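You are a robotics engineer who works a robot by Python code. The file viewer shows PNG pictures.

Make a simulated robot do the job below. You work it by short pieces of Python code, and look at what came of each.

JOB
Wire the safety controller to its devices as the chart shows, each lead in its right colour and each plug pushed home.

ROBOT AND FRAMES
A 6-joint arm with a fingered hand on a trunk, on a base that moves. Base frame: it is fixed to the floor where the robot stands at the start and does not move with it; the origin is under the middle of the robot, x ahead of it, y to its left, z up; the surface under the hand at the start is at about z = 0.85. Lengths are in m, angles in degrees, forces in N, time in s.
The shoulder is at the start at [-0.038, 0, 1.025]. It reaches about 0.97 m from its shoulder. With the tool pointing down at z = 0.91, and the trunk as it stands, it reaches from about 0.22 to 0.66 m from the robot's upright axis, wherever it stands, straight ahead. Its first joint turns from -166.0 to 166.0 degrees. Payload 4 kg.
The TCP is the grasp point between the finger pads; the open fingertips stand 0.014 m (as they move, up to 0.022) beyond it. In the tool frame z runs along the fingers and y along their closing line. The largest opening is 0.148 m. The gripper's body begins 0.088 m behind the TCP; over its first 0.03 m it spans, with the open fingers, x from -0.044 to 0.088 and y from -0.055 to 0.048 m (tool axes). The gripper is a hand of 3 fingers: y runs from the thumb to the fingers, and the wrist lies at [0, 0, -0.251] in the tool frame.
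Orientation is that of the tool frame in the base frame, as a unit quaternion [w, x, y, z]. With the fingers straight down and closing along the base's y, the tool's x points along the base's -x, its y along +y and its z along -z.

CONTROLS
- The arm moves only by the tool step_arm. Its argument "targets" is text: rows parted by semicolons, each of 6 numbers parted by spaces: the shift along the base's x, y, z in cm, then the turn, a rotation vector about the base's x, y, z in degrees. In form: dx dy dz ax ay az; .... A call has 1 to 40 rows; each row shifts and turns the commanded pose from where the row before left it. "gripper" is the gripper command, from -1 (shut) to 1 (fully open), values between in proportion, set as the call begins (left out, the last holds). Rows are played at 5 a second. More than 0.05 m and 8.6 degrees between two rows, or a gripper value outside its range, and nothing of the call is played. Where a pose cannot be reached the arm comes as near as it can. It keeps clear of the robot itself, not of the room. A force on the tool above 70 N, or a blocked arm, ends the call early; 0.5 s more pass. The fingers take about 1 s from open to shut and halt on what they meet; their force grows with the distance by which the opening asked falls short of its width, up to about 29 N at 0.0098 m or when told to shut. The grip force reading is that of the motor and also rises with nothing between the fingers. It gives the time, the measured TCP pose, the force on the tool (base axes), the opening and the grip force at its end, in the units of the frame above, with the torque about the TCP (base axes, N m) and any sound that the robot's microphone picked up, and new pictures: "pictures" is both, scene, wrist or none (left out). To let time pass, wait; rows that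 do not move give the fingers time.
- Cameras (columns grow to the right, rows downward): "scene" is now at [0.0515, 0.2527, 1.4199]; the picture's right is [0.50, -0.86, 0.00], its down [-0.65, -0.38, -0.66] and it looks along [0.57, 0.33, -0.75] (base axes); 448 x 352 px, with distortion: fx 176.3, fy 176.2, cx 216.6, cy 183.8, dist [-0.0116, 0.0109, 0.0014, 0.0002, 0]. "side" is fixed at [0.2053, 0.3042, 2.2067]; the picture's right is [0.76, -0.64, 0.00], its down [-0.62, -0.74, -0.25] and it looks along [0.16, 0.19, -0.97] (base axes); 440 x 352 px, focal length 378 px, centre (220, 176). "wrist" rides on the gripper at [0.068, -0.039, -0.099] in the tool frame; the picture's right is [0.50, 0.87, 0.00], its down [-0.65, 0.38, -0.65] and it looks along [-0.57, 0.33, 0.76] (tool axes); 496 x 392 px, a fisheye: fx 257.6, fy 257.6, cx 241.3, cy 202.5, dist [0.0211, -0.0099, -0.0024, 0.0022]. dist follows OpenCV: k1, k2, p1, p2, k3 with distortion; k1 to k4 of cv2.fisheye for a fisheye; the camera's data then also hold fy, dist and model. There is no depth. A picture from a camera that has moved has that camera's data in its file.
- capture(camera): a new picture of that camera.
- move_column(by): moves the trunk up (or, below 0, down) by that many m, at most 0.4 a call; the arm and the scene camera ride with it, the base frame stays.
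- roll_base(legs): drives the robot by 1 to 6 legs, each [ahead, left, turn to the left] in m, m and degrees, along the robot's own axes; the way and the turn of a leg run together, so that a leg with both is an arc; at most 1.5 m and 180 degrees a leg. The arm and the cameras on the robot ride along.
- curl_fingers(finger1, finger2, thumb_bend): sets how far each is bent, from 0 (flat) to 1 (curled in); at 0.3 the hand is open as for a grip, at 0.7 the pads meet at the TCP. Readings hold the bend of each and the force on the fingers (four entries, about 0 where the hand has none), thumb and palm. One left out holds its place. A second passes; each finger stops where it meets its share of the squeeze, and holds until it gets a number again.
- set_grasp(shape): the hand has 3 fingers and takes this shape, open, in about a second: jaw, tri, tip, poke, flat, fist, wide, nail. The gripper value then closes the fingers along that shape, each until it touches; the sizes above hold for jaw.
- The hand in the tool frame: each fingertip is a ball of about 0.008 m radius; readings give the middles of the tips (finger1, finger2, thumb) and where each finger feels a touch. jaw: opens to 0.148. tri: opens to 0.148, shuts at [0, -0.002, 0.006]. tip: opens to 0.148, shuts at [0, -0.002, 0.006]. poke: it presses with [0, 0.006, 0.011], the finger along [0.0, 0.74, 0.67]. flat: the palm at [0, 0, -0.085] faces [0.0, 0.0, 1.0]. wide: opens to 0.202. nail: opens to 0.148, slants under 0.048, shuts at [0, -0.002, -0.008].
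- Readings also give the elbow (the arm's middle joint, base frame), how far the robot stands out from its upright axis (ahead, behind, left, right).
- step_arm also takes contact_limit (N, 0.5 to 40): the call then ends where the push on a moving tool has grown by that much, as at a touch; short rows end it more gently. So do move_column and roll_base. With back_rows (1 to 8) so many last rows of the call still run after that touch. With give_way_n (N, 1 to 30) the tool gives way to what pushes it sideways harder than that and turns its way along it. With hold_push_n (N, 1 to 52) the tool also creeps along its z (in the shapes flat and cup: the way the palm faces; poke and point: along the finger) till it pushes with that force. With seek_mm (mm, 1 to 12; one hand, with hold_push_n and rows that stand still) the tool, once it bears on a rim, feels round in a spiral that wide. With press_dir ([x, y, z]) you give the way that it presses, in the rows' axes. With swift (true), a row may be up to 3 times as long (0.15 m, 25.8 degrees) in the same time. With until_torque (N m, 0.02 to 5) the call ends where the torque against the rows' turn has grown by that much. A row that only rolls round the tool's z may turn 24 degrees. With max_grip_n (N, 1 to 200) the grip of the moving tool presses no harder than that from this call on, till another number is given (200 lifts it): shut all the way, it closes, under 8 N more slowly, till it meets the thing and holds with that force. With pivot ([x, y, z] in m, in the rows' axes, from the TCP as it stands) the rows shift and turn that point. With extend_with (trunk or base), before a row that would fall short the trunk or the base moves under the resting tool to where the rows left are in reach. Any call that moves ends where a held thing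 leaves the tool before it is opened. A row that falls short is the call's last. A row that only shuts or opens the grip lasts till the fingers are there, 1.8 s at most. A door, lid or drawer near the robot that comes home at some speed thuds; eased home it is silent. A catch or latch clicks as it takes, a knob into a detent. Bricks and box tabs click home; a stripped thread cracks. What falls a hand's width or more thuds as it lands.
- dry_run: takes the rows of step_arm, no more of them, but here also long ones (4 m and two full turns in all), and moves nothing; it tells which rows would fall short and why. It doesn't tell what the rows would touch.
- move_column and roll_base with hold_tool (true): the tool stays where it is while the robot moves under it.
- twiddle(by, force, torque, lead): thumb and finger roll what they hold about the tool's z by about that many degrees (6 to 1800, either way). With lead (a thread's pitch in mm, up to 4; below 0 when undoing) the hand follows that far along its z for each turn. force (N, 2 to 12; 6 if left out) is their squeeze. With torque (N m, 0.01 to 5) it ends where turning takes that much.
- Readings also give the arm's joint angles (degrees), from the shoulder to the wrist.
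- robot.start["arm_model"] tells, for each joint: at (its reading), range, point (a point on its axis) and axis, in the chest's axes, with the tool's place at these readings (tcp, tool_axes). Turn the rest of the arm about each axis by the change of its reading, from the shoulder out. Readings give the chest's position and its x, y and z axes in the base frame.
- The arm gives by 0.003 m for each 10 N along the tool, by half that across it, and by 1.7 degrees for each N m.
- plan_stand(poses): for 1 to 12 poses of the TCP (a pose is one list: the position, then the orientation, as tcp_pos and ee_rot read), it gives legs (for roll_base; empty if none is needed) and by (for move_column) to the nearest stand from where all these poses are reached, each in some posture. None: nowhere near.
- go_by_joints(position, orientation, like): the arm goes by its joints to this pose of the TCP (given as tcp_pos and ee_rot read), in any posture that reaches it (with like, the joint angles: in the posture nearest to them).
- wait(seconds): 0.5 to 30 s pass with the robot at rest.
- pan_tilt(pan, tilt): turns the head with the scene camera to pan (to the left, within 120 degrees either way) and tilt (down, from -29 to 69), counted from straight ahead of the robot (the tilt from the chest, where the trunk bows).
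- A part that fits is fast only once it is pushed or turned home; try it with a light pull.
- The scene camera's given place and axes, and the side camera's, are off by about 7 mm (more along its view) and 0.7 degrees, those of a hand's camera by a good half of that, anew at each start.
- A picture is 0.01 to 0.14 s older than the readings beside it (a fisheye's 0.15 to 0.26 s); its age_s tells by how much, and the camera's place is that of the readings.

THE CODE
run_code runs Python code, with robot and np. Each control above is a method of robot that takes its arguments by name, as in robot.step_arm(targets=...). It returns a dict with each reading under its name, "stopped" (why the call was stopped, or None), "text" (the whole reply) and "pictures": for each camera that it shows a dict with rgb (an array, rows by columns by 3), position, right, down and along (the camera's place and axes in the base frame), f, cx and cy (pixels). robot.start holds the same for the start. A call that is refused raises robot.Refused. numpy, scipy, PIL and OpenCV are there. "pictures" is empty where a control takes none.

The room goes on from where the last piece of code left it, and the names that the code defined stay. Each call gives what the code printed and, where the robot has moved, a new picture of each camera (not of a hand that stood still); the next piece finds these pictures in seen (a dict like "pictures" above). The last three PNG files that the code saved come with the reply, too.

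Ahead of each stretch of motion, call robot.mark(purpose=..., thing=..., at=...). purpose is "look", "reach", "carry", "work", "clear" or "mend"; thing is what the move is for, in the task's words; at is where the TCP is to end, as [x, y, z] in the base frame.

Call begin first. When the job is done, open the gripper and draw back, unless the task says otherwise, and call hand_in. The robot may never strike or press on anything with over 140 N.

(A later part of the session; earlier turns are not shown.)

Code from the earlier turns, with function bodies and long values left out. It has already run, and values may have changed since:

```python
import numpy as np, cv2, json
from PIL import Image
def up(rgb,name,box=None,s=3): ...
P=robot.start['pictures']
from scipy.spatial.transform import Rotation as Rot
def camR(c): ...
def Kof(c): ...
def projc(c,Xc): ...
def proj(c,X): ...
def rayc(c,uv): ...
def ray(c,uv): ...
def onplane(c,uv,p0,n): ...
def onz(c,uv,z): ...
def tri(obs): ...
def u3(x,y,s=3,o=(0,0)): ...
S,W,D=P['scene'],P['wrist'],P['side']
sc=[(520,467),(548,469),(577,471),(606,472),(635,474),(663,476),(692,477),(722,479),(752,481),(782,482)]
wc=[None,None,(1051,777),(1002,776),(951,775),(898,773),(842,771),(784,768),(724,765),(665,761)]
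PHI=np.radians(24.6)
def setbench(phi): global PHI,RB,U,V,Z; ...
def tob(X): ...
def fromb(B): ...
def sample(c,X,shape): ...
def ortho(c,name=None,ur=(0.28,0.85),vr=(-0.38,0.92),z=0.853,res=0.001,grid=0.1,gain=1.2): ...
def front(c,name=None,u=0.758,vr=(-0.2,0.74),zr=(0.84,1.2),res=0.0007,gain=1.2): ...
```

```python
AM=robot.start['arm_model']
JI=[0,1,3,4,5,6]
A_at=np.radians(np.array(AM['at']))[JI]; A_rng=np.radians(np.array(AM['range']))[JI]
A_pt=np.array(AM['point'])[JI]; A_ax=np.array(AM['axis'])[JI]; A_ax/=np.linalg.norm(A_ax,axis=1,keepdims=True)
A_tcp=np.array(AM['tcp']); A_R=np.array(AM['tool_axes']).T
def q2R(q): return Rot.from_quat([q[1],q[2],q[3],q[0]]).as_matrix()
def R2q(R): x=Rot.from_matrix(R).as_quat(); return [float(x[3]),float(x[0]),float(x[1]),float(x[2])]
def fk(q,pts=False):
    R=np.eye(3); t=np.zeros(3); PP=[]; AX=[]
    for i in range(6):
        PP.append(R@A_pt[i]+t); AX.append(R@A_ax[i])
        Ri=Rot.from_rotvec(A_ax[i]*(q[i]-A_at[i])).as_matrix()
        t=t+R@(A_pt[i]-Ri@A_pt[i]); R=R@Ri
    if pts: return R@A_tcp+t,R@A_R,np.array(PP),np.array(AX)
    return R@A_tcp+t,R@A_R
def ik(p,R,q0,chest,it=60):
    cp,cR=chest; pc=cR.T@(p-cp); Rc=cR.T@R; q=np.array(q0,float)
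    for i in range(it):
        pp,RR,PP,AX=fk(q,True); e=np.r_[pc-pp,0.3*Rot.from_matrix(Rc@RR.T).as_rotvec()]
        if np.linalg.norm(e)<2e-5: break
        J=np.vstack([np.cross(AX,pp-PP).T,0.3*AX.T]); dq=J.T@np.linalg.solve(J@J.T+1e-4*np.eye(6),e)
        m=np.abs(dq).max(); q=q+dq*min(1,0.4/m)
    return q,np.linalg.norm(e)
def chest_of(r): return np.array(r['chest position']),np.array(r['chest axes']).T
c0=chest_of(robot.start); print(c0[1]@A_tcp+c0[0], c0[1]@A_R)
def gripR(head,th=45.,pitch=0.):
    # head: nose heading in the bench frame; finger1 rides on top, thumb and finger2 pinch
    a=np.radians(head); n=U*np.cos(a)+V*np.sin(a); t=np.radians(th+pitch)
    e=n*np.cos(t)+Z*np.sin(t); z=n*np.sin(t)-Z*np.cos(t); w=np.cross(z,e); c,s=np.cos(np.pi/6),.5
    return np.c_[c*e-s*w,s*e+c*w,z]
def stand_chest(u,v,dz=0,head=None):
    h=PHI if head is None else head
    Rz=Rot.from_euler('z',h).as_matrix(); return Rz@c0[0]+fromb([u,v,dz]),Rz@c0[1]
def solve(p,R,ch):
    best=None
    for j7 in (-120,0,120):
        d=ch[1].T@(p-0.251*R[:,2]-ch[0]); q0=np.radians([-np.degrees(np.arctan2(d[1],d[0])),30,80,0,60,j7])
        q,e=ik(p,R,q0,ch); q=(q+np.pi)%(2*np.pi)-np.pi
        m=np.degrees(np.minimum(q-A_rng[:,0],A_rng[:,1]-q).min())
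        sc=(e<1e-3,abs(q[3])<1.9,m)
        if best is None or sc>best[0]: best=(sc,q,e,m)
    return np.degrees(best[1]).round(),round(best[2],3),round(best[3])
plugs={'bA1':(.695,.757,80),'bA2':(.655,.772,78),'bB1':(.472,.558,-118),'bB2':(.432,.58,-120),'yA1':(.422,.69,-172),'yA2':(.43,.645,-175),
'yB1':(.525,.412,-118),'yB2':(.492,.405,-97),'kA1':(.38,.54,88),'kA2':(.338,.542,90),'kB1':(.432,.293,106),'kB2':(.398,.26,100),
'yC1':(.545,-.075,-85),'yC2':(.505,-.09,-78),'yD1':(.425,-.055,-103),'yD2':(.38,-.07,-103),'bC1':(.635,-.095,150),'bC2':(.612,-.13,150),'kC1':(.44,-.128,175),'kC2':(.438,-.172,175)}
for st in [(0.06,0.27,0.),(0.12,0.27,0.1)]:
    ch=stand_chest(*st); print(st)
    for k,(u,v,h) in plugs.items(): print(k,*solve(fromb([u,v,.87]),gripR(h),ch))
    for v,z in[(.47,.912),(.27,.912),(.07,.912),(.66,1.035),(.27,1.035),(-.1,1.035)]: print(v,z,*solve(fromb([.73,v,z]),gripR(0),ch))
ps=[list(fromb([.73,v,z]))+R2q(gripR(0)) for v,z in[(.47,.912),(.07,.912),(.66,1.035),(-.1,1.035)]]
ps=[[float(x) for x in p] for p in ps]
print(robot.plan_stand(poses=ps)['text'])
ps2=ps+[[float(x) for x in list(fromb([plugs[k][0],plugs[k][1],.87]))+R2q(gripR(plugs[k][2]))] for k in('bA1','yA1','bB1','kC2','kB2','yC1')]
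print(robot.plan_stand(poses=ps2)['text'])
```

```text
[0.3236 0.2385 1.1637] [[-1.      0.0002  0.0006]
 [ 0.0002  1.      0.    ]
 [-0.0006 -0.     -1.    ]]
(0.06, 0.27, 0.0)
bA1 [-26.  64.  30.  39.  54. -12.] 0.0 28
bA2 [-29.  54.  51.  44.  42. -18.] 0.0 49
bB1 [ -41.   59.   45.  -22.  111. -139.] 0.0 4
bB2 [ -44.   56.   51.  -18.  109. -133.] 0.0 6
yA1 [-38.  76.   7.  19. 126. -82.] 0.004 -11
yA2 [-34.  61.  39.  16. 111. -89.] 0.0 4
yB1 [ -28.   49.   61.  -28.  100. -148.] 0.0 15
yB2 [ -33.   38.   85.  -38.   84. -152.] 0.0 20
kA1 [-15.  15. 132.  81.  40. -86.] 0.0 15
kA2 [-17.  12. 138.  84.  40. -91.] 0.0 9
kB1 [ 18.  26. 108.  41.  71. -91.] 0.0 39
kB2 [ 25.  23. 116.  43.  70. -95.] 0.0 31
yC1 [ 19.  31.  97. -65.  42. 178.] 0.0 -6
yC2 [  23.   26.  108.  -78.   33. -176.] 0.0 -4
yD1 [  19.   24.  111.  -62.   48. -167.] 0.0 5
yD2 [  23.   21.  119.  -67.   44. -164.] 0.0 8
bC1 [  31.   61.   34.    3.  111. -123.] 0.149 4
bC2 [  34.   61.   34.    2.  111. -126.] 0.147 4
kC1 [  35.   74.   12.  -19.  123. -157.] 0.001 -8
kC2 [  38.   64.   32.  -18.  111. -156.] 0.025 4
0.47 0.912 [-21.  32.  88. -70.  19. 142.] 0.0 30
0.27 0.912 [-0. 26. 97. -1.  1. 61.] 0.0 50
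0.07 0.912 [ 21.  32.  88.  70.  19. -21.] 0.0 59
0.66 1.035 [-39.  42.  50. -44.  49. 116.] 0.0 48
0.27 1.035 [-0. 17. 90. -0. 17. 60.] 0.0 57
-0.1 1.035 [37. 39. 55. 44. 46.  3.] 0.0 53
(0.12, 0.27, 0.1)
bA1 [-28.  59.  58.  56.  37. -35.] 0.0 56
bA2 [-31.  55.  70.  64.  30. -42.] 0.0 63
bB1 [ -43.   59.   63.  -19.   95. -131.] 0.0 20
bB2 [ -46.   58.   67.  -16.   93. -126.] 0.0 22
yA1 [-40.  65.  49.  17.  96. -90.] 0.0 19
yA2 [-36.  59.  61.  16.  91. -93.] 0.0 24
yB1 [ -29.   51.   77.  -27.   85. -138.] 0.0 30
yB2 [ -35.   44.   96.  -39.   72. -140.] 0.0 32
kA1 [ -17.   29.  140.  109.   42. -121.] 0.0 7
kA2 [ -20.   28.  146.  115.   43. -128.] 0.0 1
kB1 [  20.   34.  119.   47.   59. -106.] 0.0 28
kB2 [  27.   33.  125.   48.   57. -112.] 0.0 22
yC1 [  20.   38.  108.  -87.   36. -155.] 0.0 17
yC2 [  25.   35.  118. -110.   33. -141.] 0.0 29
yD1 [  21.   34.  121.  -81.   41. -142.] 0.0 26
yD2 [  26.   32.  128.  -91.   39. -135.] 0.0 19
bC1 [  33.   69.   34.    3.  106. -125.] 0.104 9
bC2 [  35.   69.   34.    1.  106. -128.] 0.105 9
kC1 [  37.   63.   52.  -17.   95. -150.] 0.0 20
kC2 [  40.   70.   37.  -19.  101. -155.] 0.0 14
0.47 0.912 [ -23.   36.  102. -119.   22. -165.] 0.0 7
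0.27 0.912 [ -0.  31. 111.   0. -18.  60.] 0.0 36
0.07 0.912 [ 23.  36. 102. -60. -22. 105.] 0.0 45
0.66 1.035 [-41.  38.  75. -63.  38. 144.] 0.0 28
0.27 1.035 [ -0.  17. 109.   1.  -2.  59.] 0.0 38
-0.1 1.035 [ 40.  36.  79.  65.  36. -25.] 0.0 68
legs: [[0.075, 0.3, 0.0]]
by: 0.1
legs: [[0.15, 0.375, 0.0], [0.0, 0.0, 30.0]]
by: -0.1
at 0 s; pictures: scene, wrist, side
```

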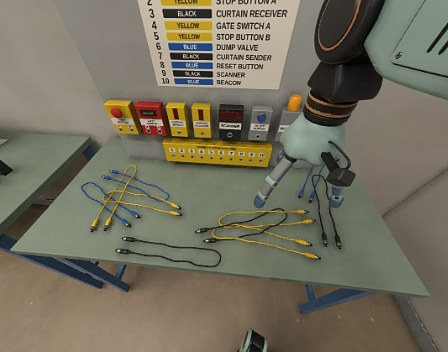

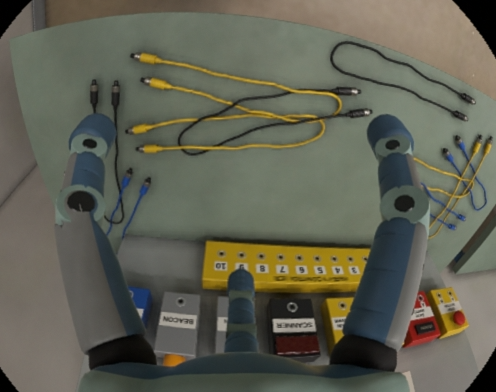

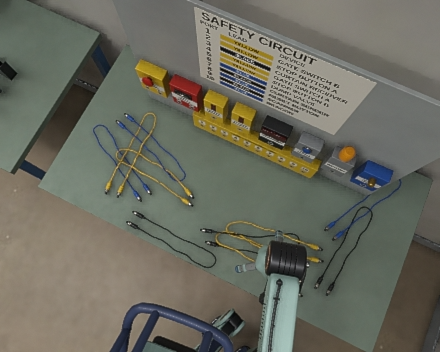

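```python
robot.mark(purpose="look",thing="room between trunk and bench",at=[0.325,0.239,1.163])
r=robot.pan_tilt(pan=-45,tilt=69)
print(r['text'])
S1=r['pictures']['scene']; print({k:v for k,v in S1.items() if k!='rgb'})
im=np.array(Image.fromarray(S1['rgb']).resize((448*3,352*3),Image.BICUBIC))
for rad in(0.1,0.2,0.3):
    a=np.linspace(0,2*np.pi,72); 
    for p in proj(S1,np.c_[rad*np.cos(a),rad*np.sin(a),np.full(72,.85)]): cv2.circle(im,(int(p[0]*3+1),int(p[1]*3+1)),2,(255,0,0),-1)
Image.fromarray(im).save('a.png')
```

```text
time: 1.9
tcp_pos: [0.325, 0.2392, 1.163]
ee_rot: [0.0, 0.001, 1.0, 0.0]
ft_force: [-0.4, 0.3, -0.2]
torque: [0.0, 0.01, -0.03]
opening: 0.1481
grip_force: 0.0
shape: jaw
bend: [0.3, 0.3, 0.3]
finger forces: [0.1, 0.0, 0.0, 0.0, 0.1, 0.0]
fingertips: [[0.071, 0.0411, 0.0062], [-0.0717, 0.0416, 0.0062], [-0.0001, -0.0825, 0.0057]]
joint angles: [-40.2, -1.1, 0.0, 85.1, -7.0, 87.7, -50.0]
elbow: [0.0553, 0.0199, 1.3889]
trunk travel left (down, up): [-0.175, 0.142]
robot x, y, heading: [0.0045, 0.0018, -0.3]
stands out: [0.407, 0.313, 0.336, 0.26]
chest position: [-0.0681, -0.0003, 1.0317]
chest axes: [[0.9823, 0.0, -0.1875], [0.0, 1.0, 0.0], [0.1875, 0.0, 0.9823]]
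head pan, tilt: [-45.0, 68.8]
{'position': array([0.0204, 0.1679, 1.3938]), 'right': array([-0.7071, -0.7071,  0.    ]), 'down': array([-0.6591,  0.6591, -0.3623]), 'along': array([ 0.2562, -0.2562, -0.9321]), 'f': 176.3, 'cx': 216.6, 'cy': 183.8, 'fy': 176.2, 'dist': array([-0.0116,  0.0109,  0.0014,  0.0002,  0.    ]), 'model': 'radial', 'age_s': 0.046}
at 2 s; pictures: scene, wrist, side, a.png
```

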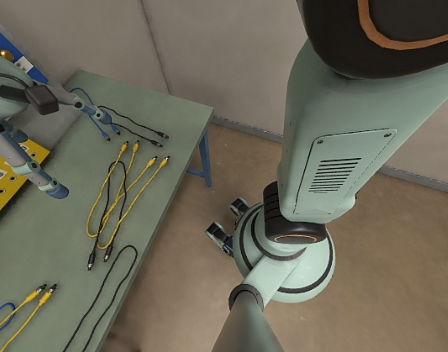

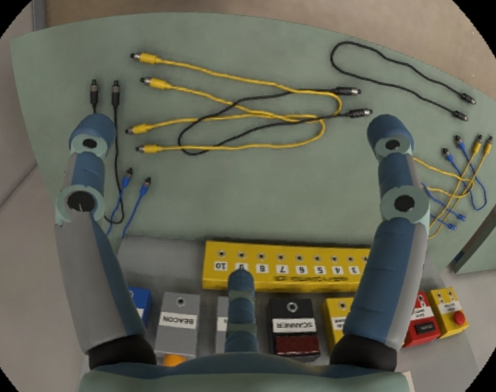

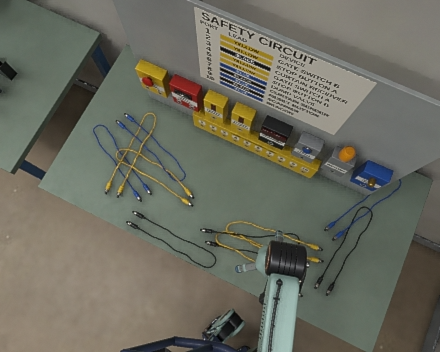

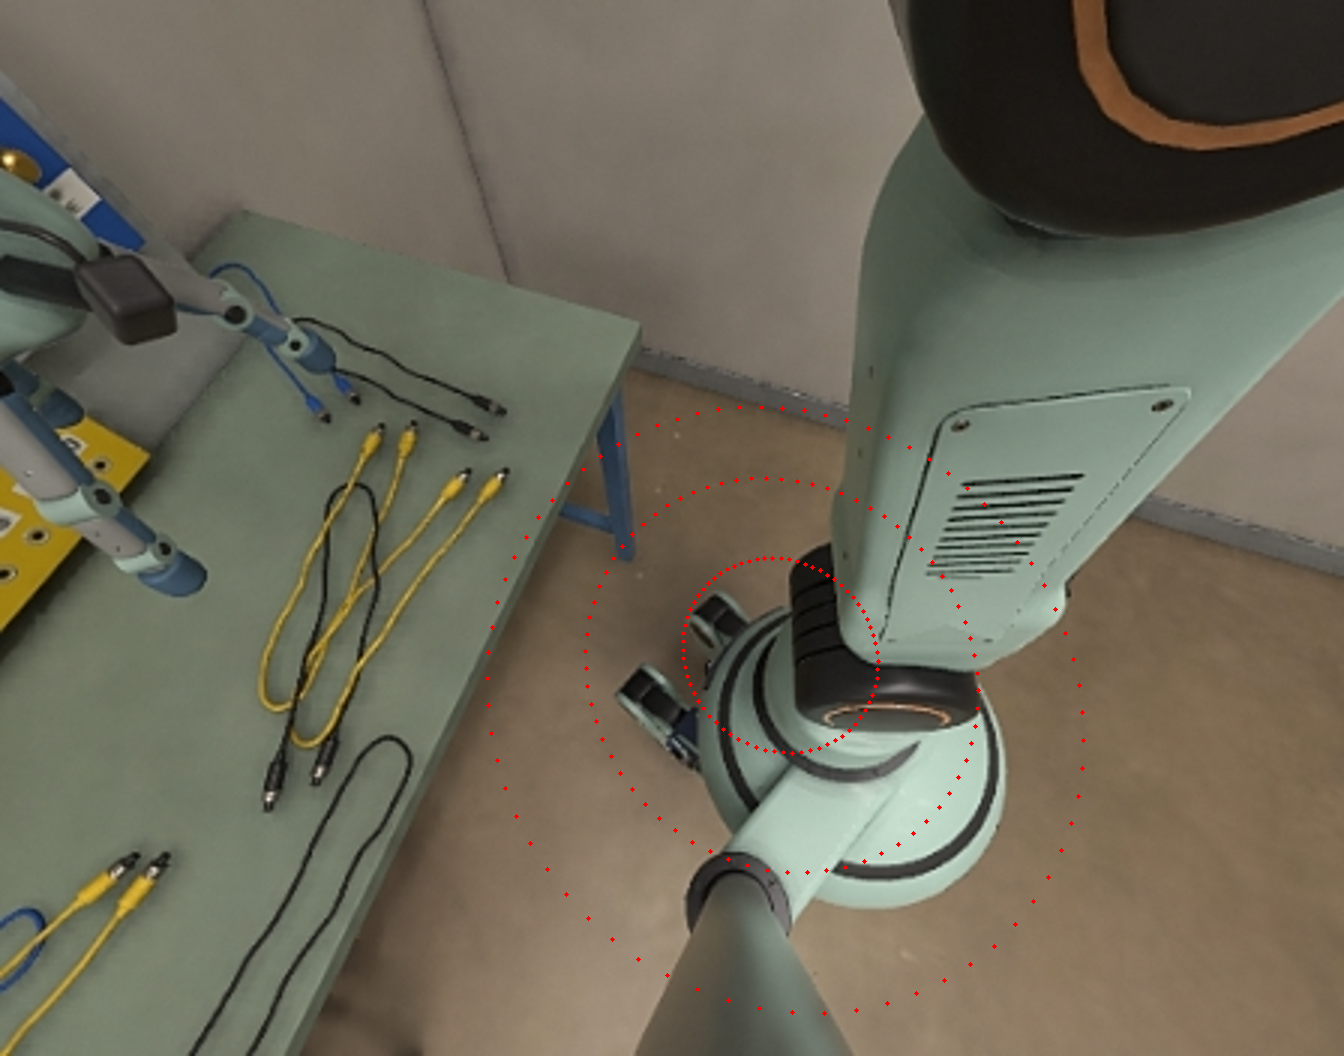

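```python
LOG=[]; last=r
def keep(r,tag=''):
    global last
    if 'tcp_pos' in r: last=r
    for n,c in r.get('pictures',{}).items():
        c=dict(c); c['name']=n; c['tag']=tag; c['tcp']=np.array(last['tcp_pos']); c['R']=q2R(last['ee_rot']); c['tips']=np.array(last['fingertips']); c['base']=last['robot x, y, heading']; LOG.append(c)
    return r
keep(robot.start,'start'); keep(r,'look')
def leg_to(u,v,head=None):
    x,y,h=last['robot x, y, heading']; H=np.degrees(PHI) if head is None else head
    t=fromb([u,v,0])[:2]-np.array([x,y]); psi=np.radians(H-h); a=np.radians(h)+psi/2
    k=np.sinc(psi/2/np.pi); d=np.array([[np.cos(a),np.sin(a)],[-np.sin(a),np.cos(a)]])@t/k
    return [round(float(d[0]),4),round(float(d[1]),4),round(float(H-h),2)]
def brief(r):
    R=q2R(r['ee_rot'])
    print('t',r['time'],'stop',r['stopped'],'tcpB',tob(r['tcp_pos']),'F',tob(r['ft_force']).round(1),'J',[r['joint angles'][i] for i in JI])
robot.mark(purpose="reach",thing="leads on the right of the bench",at=[float(x) for x in fromb([.425,.319,1.163])])
r=keep(robot.pan_tilt(pan=-8,tilt=45),'head')
lg=leg_to(0.10,0.08); print(lg)
r=keep(robot.roll_base(legs=[lg]),'standR'); print(r['text']); print(tob([*r['robot x, y, heading'][:2],0]))
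```

```text
[0.0762, 0.0996, 24.9]
time: 5.2
tcp_pos: [0.2455, 0.4651, 1.1612]
ee_rot: [0.0, -0.217, 0.976, 0.0]
ft_force: [0.3, -0.8, -0.9]
torque: [0.02, -0.01, 0.02]
opening: 0.1481
grip_force: 0.0
shape: jaw
bend: [0.3, 0.3, 0.3]
finger forces: [0.0, 0.0, 0.0, 0.1, 0.0, 0.1]
fingertips: [[0.071, 0.0411, 0.0062], [-0.0717, 0.0416, 0.0062], [-0.0001, -0.0825, 0.0057]]
joint angles: [-40.2, -1.1, 0.0, 85.1, -7.0, 87.7, -50.0]
elbow: [0.0954, 0.1542, 1.3875]
trunk travel left (down, up): [-0.175, 0.142]
robot x, y, heading: [0.0528, 0.1133, 25.1]
stands out: [0.407, 0.313, 0.345, 0.26]
chest position: [-0.0074, 0.0839, 1.0303]
chest axes: [[0.8903, 0.4149, -0.1877], [-0.4225, 0.9064, -0.0001], [0.1701, 0.0793, 0.9822]]
head pan, tilt: [-8.1, 45.0]
[0.0952 0.081  0.    ]
at 5 s; pictures: scene, wrist, side
```

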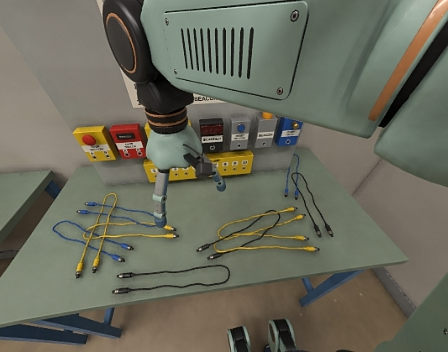

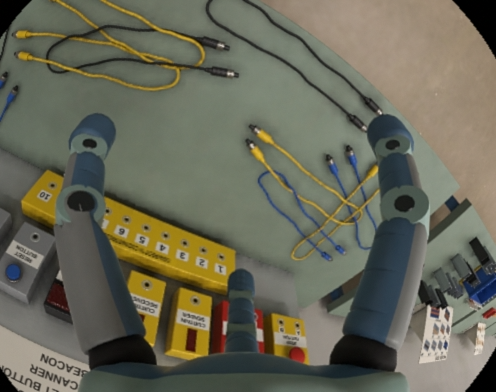

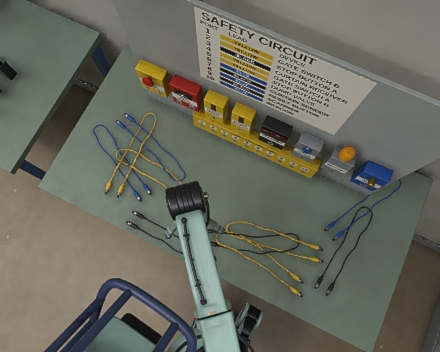

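```python
r=keep(robot.capture(camera='wrist'),'standR'); W1=LOG[-1]
S2=[c for c in LOG if c['name']=='scene'][-1]
r=keep(robot.capture(camera='side'),'standR'); D1=LOG[-1]
print(r.keys())
Image.fromarray(np.vstack([front(W1),front(S2)])).save('a.png')
Image.fromarray(np.vstack([ortho(W1),ortho(S2)])).save('b.png')
up(W1['rgb'],'c.png',(0,0,260,130),6)
```

```text
dict_keys(['stopped', 'text', 'taken', 'pictures'])
at 5 s; pictures: a.png, b.png, c.png
```

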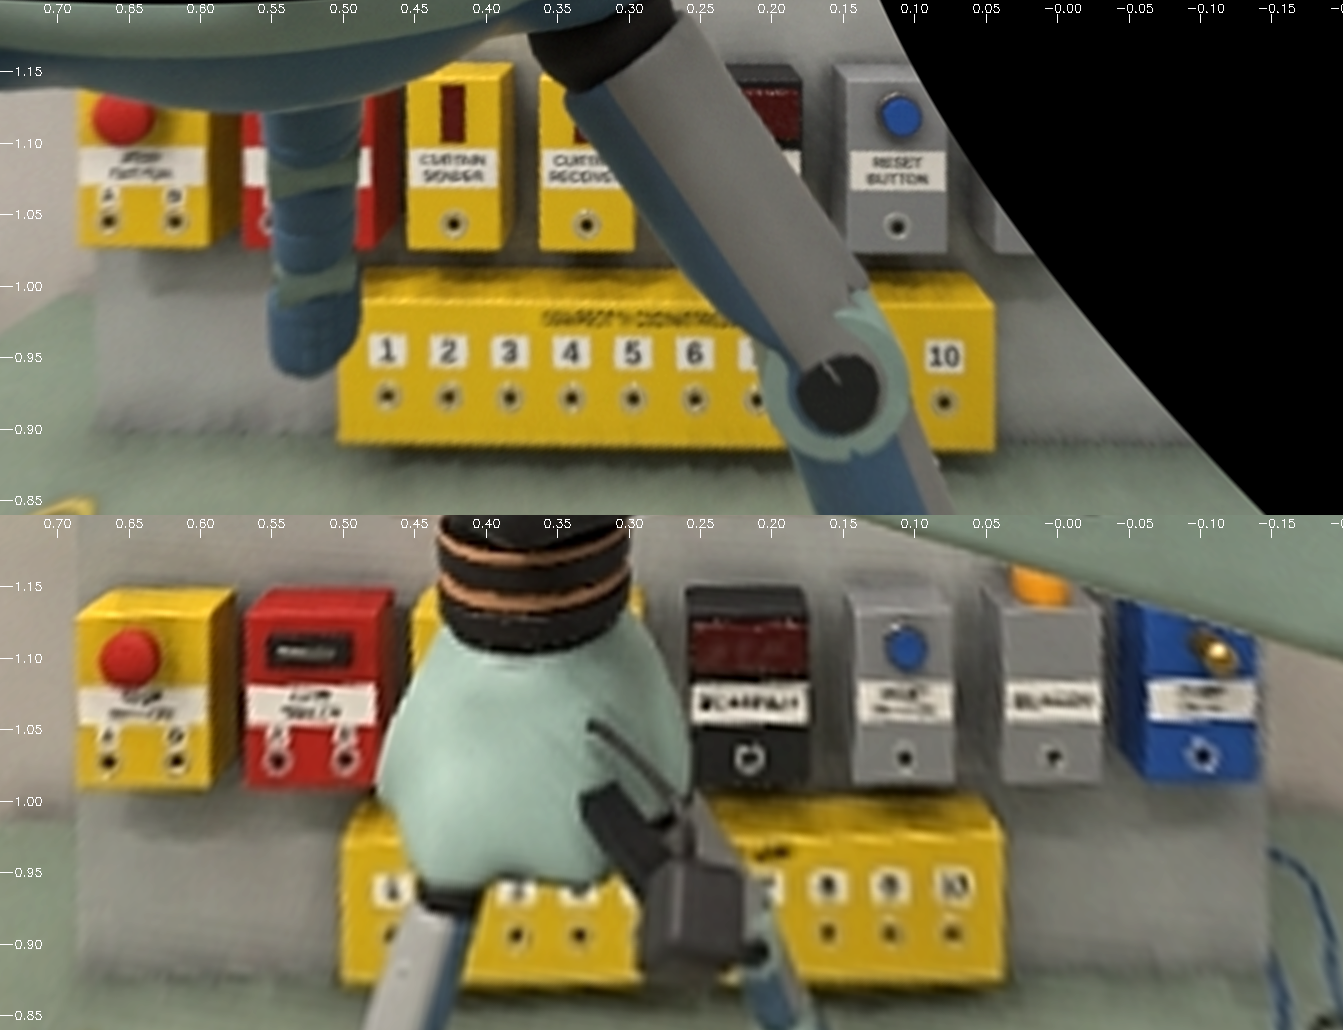

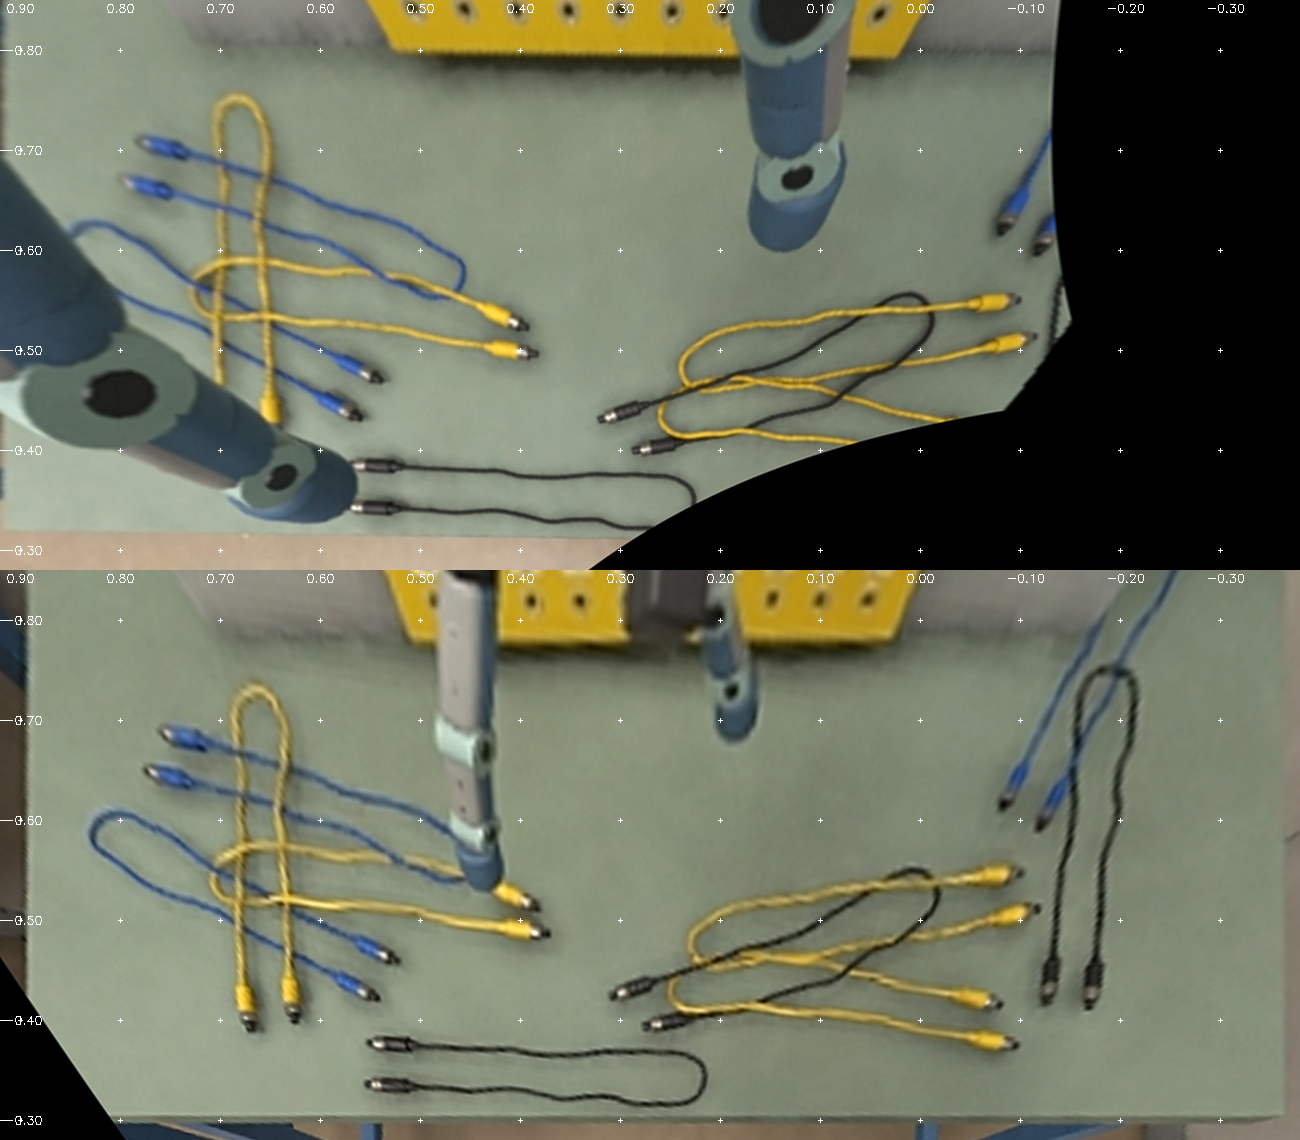

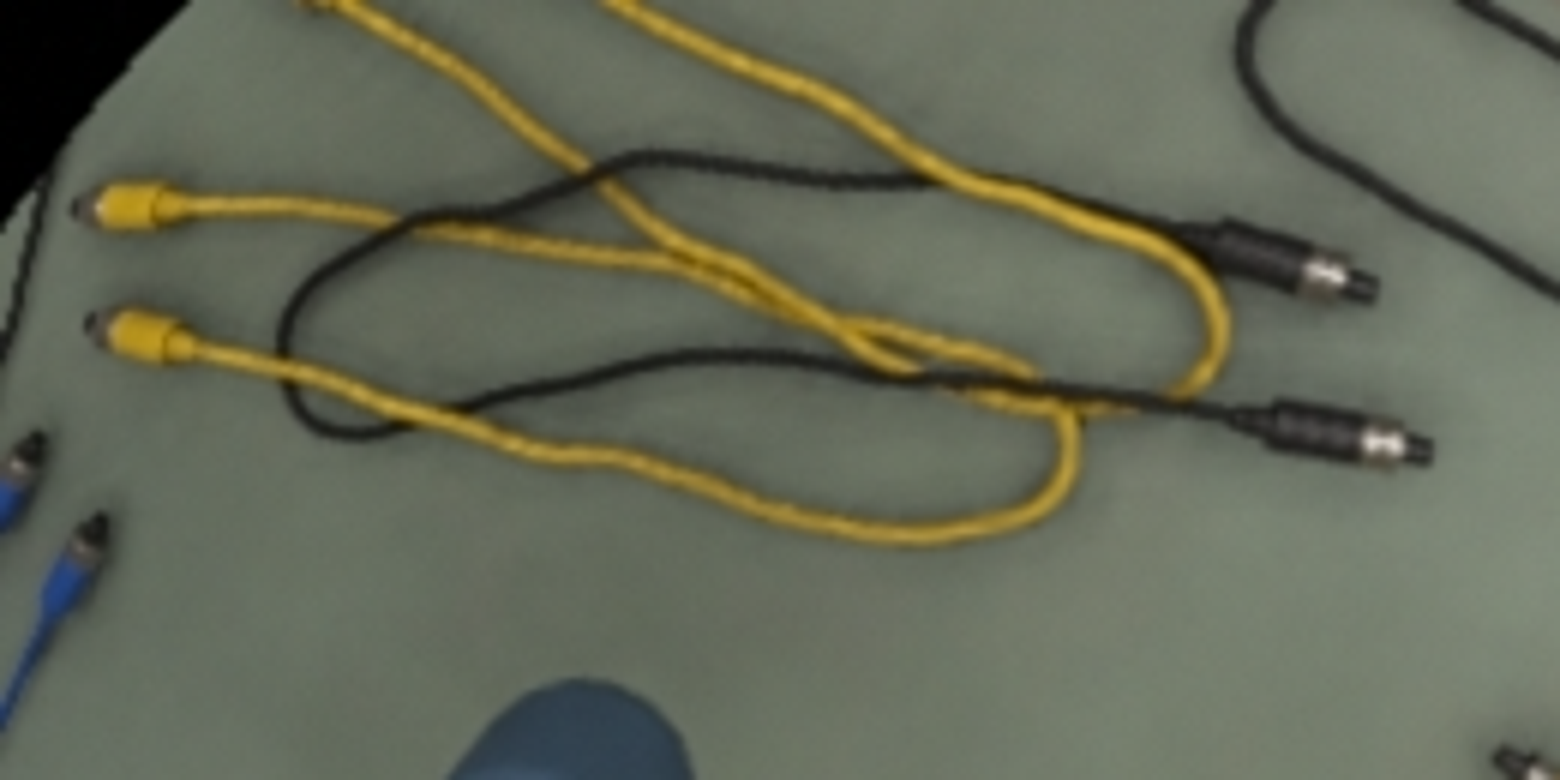

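```python
EE={'T':np.array([0,-1.,0]),'F':np.array([np.cos(np.pi/6),.5,0])}
def gR(head,g='T',th=45.,roll=0.):
    a=np.radians(head); n=U*np.cos(a)+V*np.sin(a); t=np.radians(th)
    e=n*np.cos(t)+Z*np.sin(t); z=n*np.sin(t)-Z*np.cos(t); w=np.cross(z,e)
    et=EE[g]; zt=np.array([0,0,1.]); R=np.c_[e,w,z]@np.c_[et,np.cross(zt,et),zt].T
    return Rot.from_rotvec(n*np.radians(roll)).as_matrix()@R
def pinch_t(g): return -0.0085*EE[g]+np.array([0,0,0.009])
def gpose(b,head,g='T',th=45.,roll=0.):
    R=gR(head,g,th,roll); return fromb(b)-R@pinch_t(g),R
def cur(): return np.array(last['tcp_pos']),q2R(last['ee_rot'])
def curq(): return np.radians([last['joint angles'][i] for i in JI])
def rows_of(poses,start=None):
    p,R=start if start is not None else cur(); out=[]
    for p2,R2 in poses:
        out.append(np.r_[(p2-p)*100,Rot.from_matrix(R2@R.T).as_rotvec(degrees=True)]); p,R=p2,R2
    return out
def txt(rows): return '; '.join(' '.join('%.4f'%x for x in r) for r in rows)
from scipy.spatial.transform import Slerp
from scipy.interpolate import PchipInterpolator
def resample(dense,vmax=0.04,wmax=7.5,nmin=2):
    # dense: list of (p,R); gives rows with a soft start and end
    ps=np.array([d[0] for d in dense]); Rs=Rot.from_matrix([d[1] for d in dense])
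    ds=np.maximum(np.linalg.norm(np.diff(ps,axis=0),axis=1)/vmax,np.degrees((Rs[1:]*Rs[:-1].inv()).magnitude())/wmax)+1e-9
    s=np.r_[0,np.cumsum(ds)]; n=max(nmin,int(np.ceil(s[-1]+(1.2 if s[-1]>1.5 else 0))))
    w=np.ones(n); 
    if n>=3: w[0]=w[-1]=0.45
    t=np.minimum(np.cumsum(w)/w.sum()*s[-1],s[-1]); sl=Slerp(s,Rs)
    return [(np.array([np.interp(x,s,ps[:,k]) for k in range(3)]),sl(x).as_matrix()) for x in t]
def line(a,b,n=30):
    sl=Slerp([0,1],Rot.from_matrix([a[1],b[1]])); return [(a[0]+(b[0]-a[0])*t,sl(t).as_matrix()) for t in np.linspace(0,1,n)]
def simul(poses,verbose=True):
    ch=chest_of(last); q=curq(); Q=[]; E=[]; WR=[]; prev=cur()
    for p in poses:
        for pp in line(prev,p,4)[1:]: q,e=ik(pp[0],pp[1],q,ch)
        prev=p; Q.append(np.degrees(q)); E.append(e); WR.append(tob(p[0]-0.251*p[1][:,2]))
    Q=np.array(Q); mg=np.minimum(Q-np.degrees(A_rng[:,0]),np.degrees(A_rng[:,1])-Q).min(0)
    if verbose: print('rows',len(poses),'endJ',Q[-1].round(),'margin',mg.round(),'min|J6| %.0f'%np.abs(Q[:,4]).min(),'err %.4f'%max(E),'wrist umax %.3f'%np.array(WR)[:,0].max())
    return Q,mg,max(E)
CMD=None
def play(poses,start=None,**kw):
    global CMD
    rows=rows_of(poses,start); r=None
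    for i in range(0,len(rows),40):
        r=keep(robot.step_arm(targets=txt(rows[i:i+40]),**kw))
        if r['stopped']: break
    CMD=poses[-1] if not r['stopped'] else cur()
    p,R=cur(); brief(r); print('  off',(tob(p-poses[-1][0])*1000).round(1),'mm',tob(Rot.from_matrix(R@poses[-1][1].T).as_rotvec(degrees=True)).round(2),'deg')
    return r
def snap(cam='wrist',tag=''):
    keep(robot.capture(camera=cam),tag); return LOG[-1]
def fl(x): return [round(float(a),4) for a in x]
tgt=gpose([0.548,-0.04,0.99],-86,'T')
ps=resample(line(cur(),tgt)); simul(ps); print(robot.dry_run(targets=txt(rows_of(ps)))['text'])
robot.mark(purpose="reach",thing="yellow lead's plug for port 4",at=fl(gpose([0.55,-0.063,0.858],-86,'T')[0]))
r=play(ps,gripper=-0.58); print(r['text'])
W2=snap('wrist','hover1'); up(W2['rgb'],'a.png')
```

```text
rows 12 endJ [ -7.  12. 104. -51.  68. -60.] margin [125.  82.  43. 113.  27. 108.] min|J6| 68 err 0.0000 wrist umax 0.536
every row is in reach
fingertips at the last pose, as now bent (base frame): [[0.441, 0.181, 0.97], [0.565, 0.248, 0.97], [0.545, 0.138, 1.057]]
t 8.0 stop None tcpB [ 0.5499 -0.0389  1.0067] F [-0.   0.2  0.2] J [-6.8, 12.2, 102.6, -50.7, 68.1, -61.2]
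  off [2.  0.8 4.3] mm [0.26 0.15 0.02] deg
time: 8.0
tcp_pos: [0.5162, 0.1936, 1.0067]
ee_rot: [0.093, -0.229, 0.896, -0.369]
ft_force: [-0.1, 0.2, 0.2]
torque: [-0.04, -0.01, -0.01]
opening: 0.031
grip_force: 0.1
shape: jaw
bend: [0.62, 0.62, 0.62]
finger forces: [0.1, 0.0, 0.1, 0.1, 0.1, 0.0]
fingertips: [[0.0198, 0.0118, 0.0056], [-0.0192, 0.0119, 0.0057], [-0.0003, -0.0232, 0.0055]]
joint angles: [-6.8, 12.2, 0.0, 102.6, -50.7, 68.1, -61.2]
elbow: [0.1745, 0.1833, 1.356]
joints allow a turn about the tool's z of: [230.0, -110.0]
trunk travel left (down, up): [-0.175, 0.142]
robot x, y, heading: [0.0529, 0.1137, 25.1]
stands out: [0.512, 0.313, 0.345, 0.26]
chest position: [-0.0074, 0.0841, 1.0303]
chest axes: [[0.8901, 0.4154, -0.1876], [-0.4229, 0.9062, 0.0], [0.17, 0.0793, 0.9823]]
head pan, tilt: [-8.1, 45.0]
at 8 s; pictures: scene, wrist, side, a.png
```

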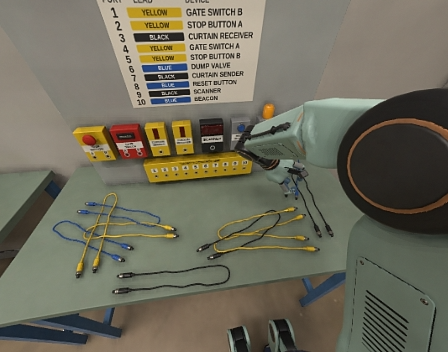

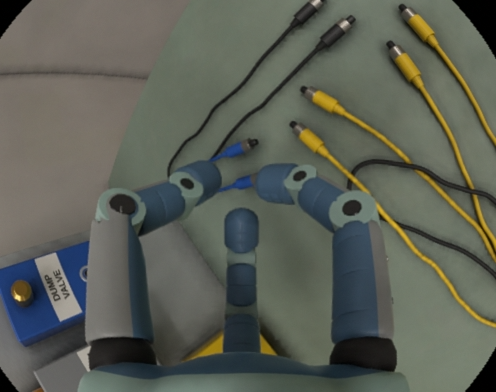

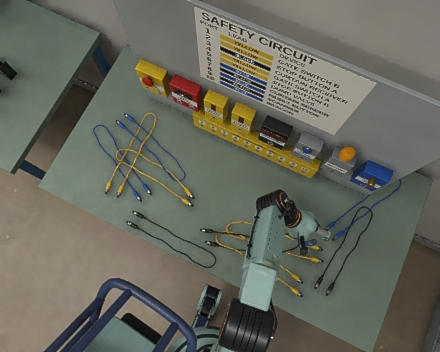

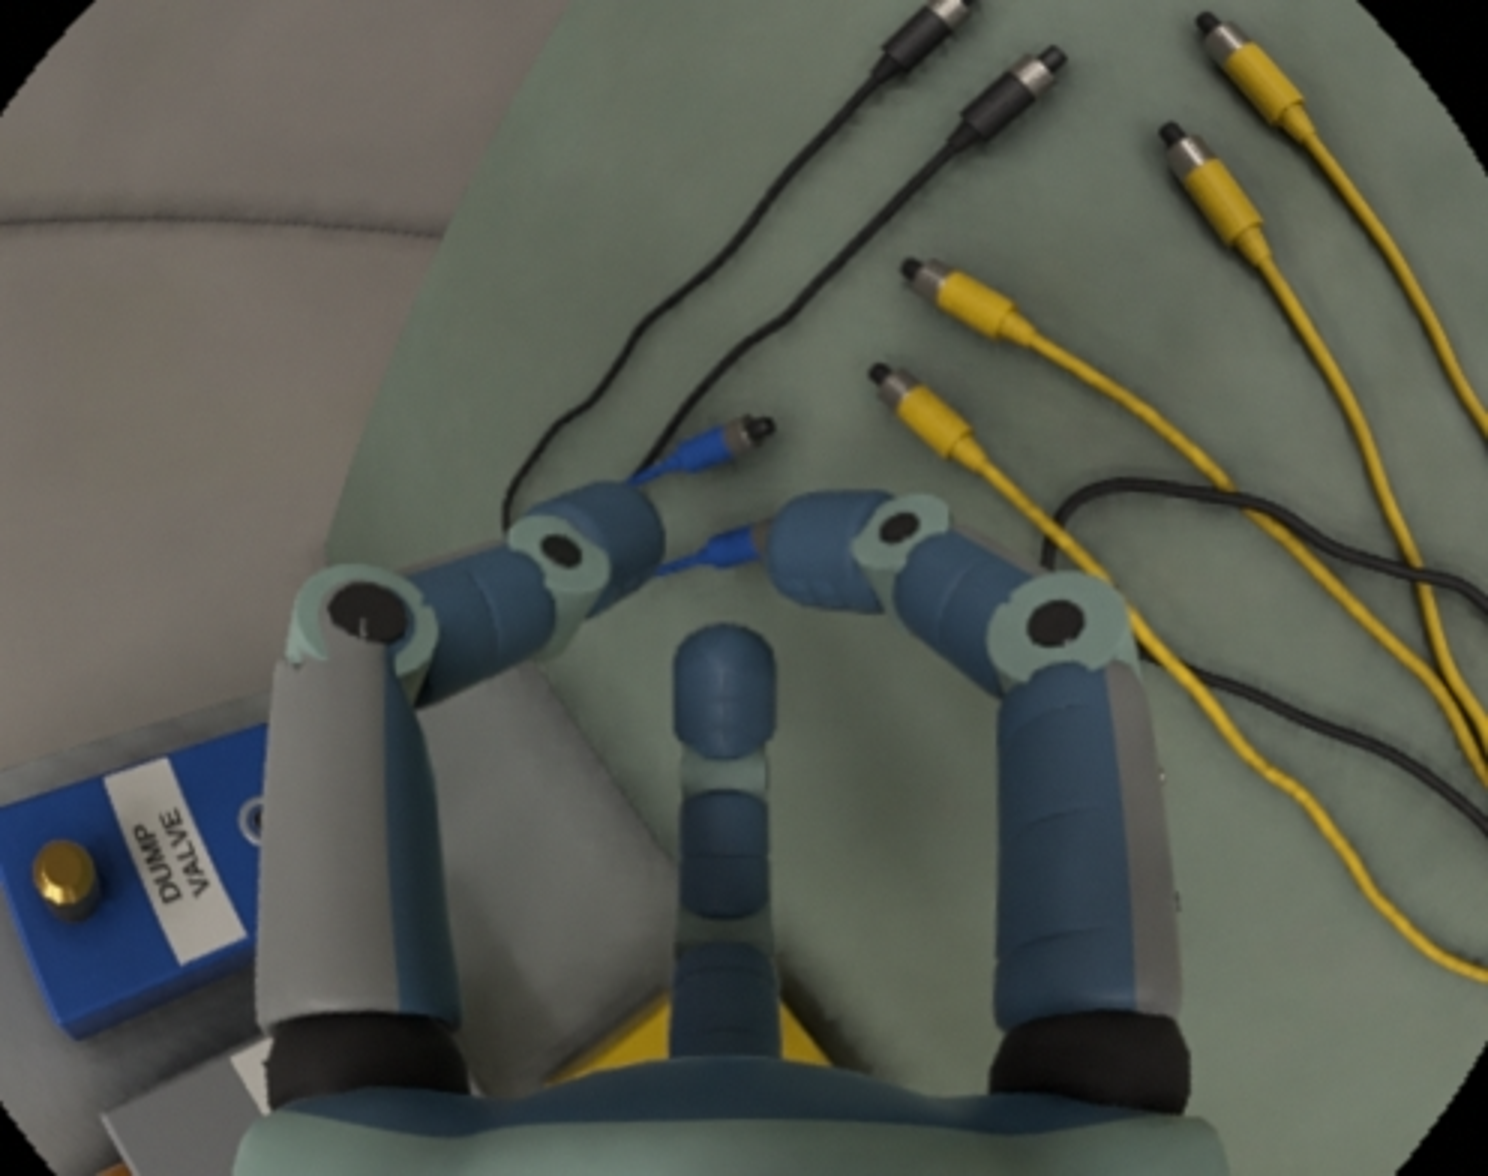

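```python
def incam_tool(c):
    d=dict(c); R=c['R']
    d['position']=R.T@(np.array(c['position'])-c['tcp'])
    for k in('right','down','along'): d[k]=R.T@np.array(c[k])
    return d
for c in LOG:
    if c['name']=='wrist': t=incam_tool(c); print(c['tag'],t['position'],t['right'],t['down'],t['along'])
T2=incam_tool(W2)
def fing(ang,uv,off,c=T2):
    e=np.array([np.cos(np.radians(ang)),np.sin(np.radians(ang)),0]); n=np.array([-e[1],e[0],0]); 
    if n@c['position']<0:n=-n
    X=onplane(c,uv,n*off,n); return np.c_[X@e,X[:,2]]
print('thumb caps',fing(-90,[u3(561,550),u3(367,611)],.0075),fing(-90,[u3(365,1020)],.0))
print('f1 caps',fing(30,[u3(898,527),u3(1056,622)],.0075),fing(30,[u3(1088,1020)],.0))
T0=incam_tool(LOG[1]); print(LOG[1]['name'])
print('open thumb',fing(-90,[u3(269,430),u3(242,604)],.0075,T0))
print('open f1',fing(30,[u3(1177,433),u3(1213,609)],.0075,T0))
def overlay_tips(c,im,s,o=(0,0),col=(255,0,0)):
    for t in c['tips']:
        X=c['tcp']+c['R']@t; d=X-c['position']; d/=np.linalg.norm(d); a=np.cross(d,[0,0,1]); a/=np.linalg.norm(a); b=np.cross(d,a)
        an=np.linspace(0,2*np.pi,40); pts=proj(c,X+0.008*(np.outer(np.cos(an),a)+np.outer(np.sin(an),b)))
        for p in pts: cv2.circle(im,(int(round((p[0]-o[0]+.5)*s-.5)),int(round((p[1]-o[1]+.5)*s-.5))),1,col,-1)
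def crop(c,box,s): return np.array(Image.fromarray(c['rgb']).crop(box).resize(((box[2]-box[0])*s,(box[3]-box[1])*s),Image.BICUBIC))
im=crop(W2,(90,140,390,300),5); overlay_tips(W2,im,5,(90,140)); Image.fromarray(im).save('a.png')
ortho(W2,'b.png',ur=(0.35,0.68),vr=(-0.2,0.05),z=0.8575,res=0.00025,grid=0.02)
```

```text
start [ 0.0695 -0.0399 -0.0983] [0.5006 0.8657 0.0005] [-0.6544  0.3788 -0.6544] [-0.5666  0.3272  0.7562]
standR [ 0.0692 -0.0396 -0.1017] [0.499  0.8666 0.0016] [-0.6552  0.3784 -0.6539] [-0.5673  0.3253  0.7565]
hover1 [ 0.0689 -0.0397 -0.0971] [ 0.5023  0.8647 -0.0008] [-0.6545  0.3795 -0.6539] [-0.5651  0.329   0.7567]
thumb caps [[ 0.0285 -0.0176]
 [ 0.0471 -0.0405]] [[ 0.0348 -0.0785]]
f1 caps [[ 0.0311 -0.0142]
 [ 0.0446 -0.0406]] [[ 0.0356 -0.0787]]
wrist
open thumb [[ 0.0704 -0.0196]
 [ 0.0598 -0.0471]]
open f1 [[ 0.07   -0.0199]
 [ 0.0603 -0.048 ]]
at 8 s; pictures: a.png, b.png
```

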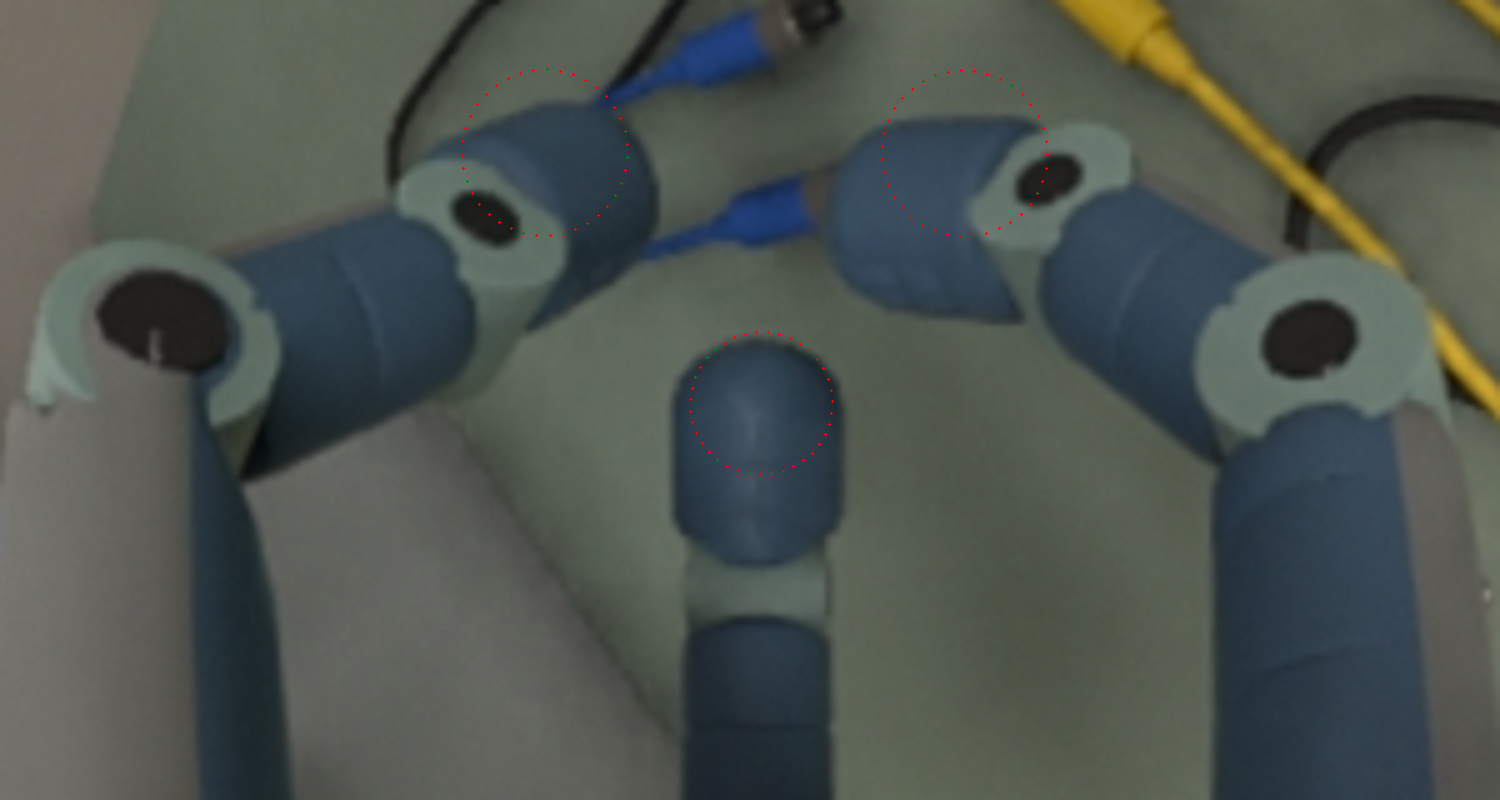

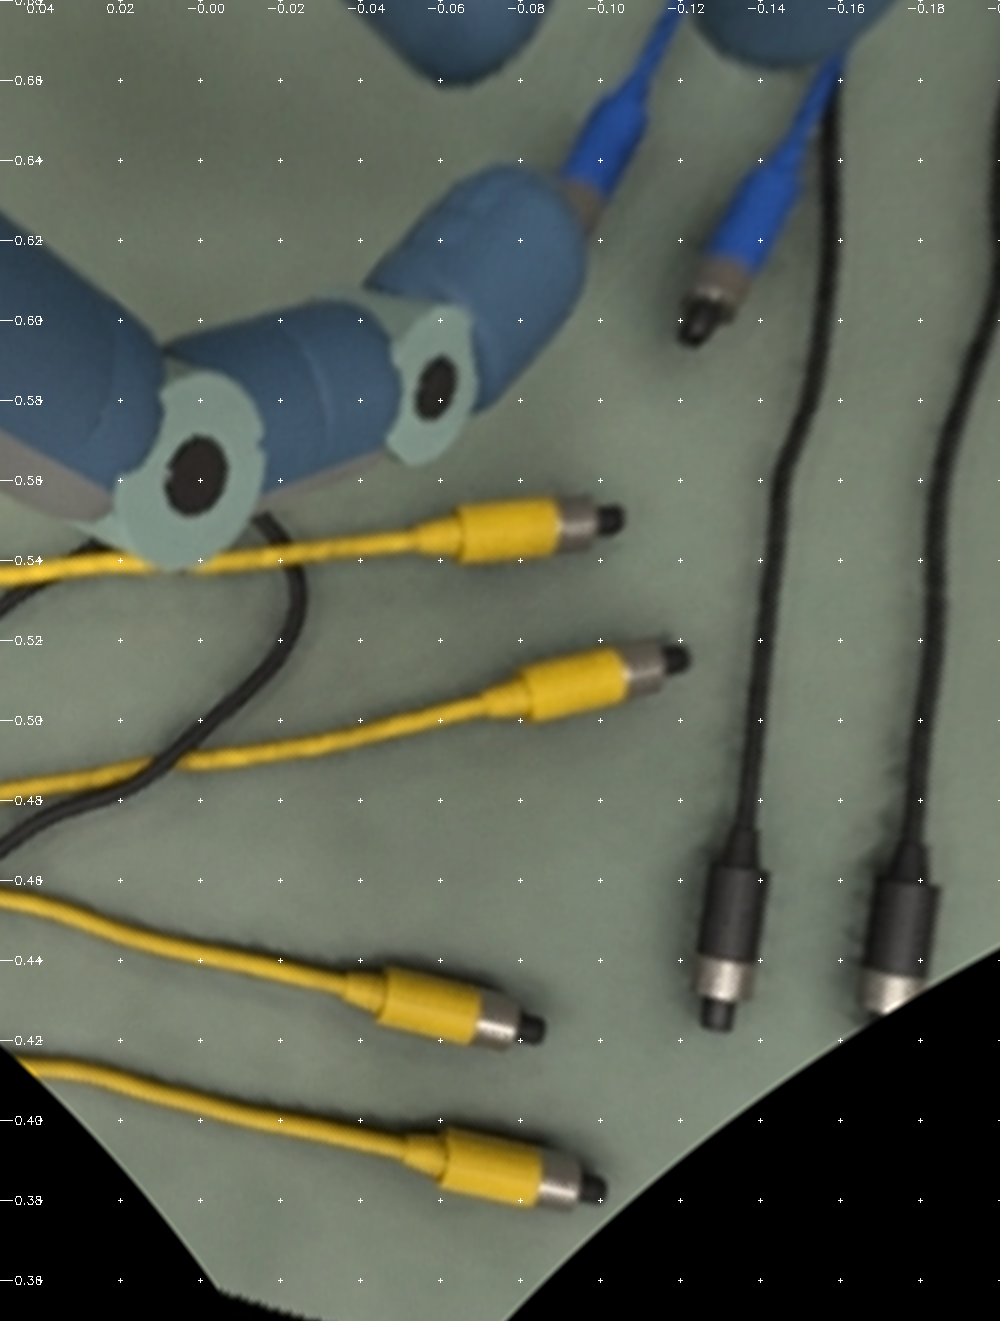

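```python
print(seen['wrist']['position'],W2['position'],W2['tcp'])
r=keep(robot.wait(seconds=0.5)); print(r['tcp_pos'],r['ee_rot'],r['joint angles'],r['chest position'],r['fingertips'])
W2b=snap('wrist','hover1b'); t=incam_tool(W2b); print(W2b['position'],t['position'],t['right'],t['down'],t['along'])
print(np.abs(W2b['rgb'].astype(float)-W2['rgb']).mean())
ch=chest_of(last); p,R=fk(curq()); print('fk',ch[1]@p+ch[0])
print(CMD[0],cur()[0])
```

```text
[0.4367 0.196  1.1038] [0.4367 0.196  1.1038] [0.5162 0.1936 1.0067]
[0.5159, 0.1941, 1.007] [0.094, -0.231, 0.895, -0.37] [-6.9, 12.2, 0.0, 102.7, -50.8, 68.1, -61.0] [-0.0075, 0.0841, 1.0303] [[0.0207, 0.0126, 0.0064], [-0.0213, 0.0117, 0.0065], [-0.0003, -0.0232, 0.0055]]
[0.4355 0.1962 1.1045] [ 0.0696 -0.0399 -0.0977] [ 0.4984  0.867  -0.0026] [-0.6568  0.3756 -0.654 ] [-0.5659  0.3276  0.7566]
10.111792297564188
fk [0.517  0.1936 1.0063]
[0.5147 0.1921 1.0024] [0.5159 0.1941 1.007 ]
at 9 s; pictures: scene, wrist, side
```

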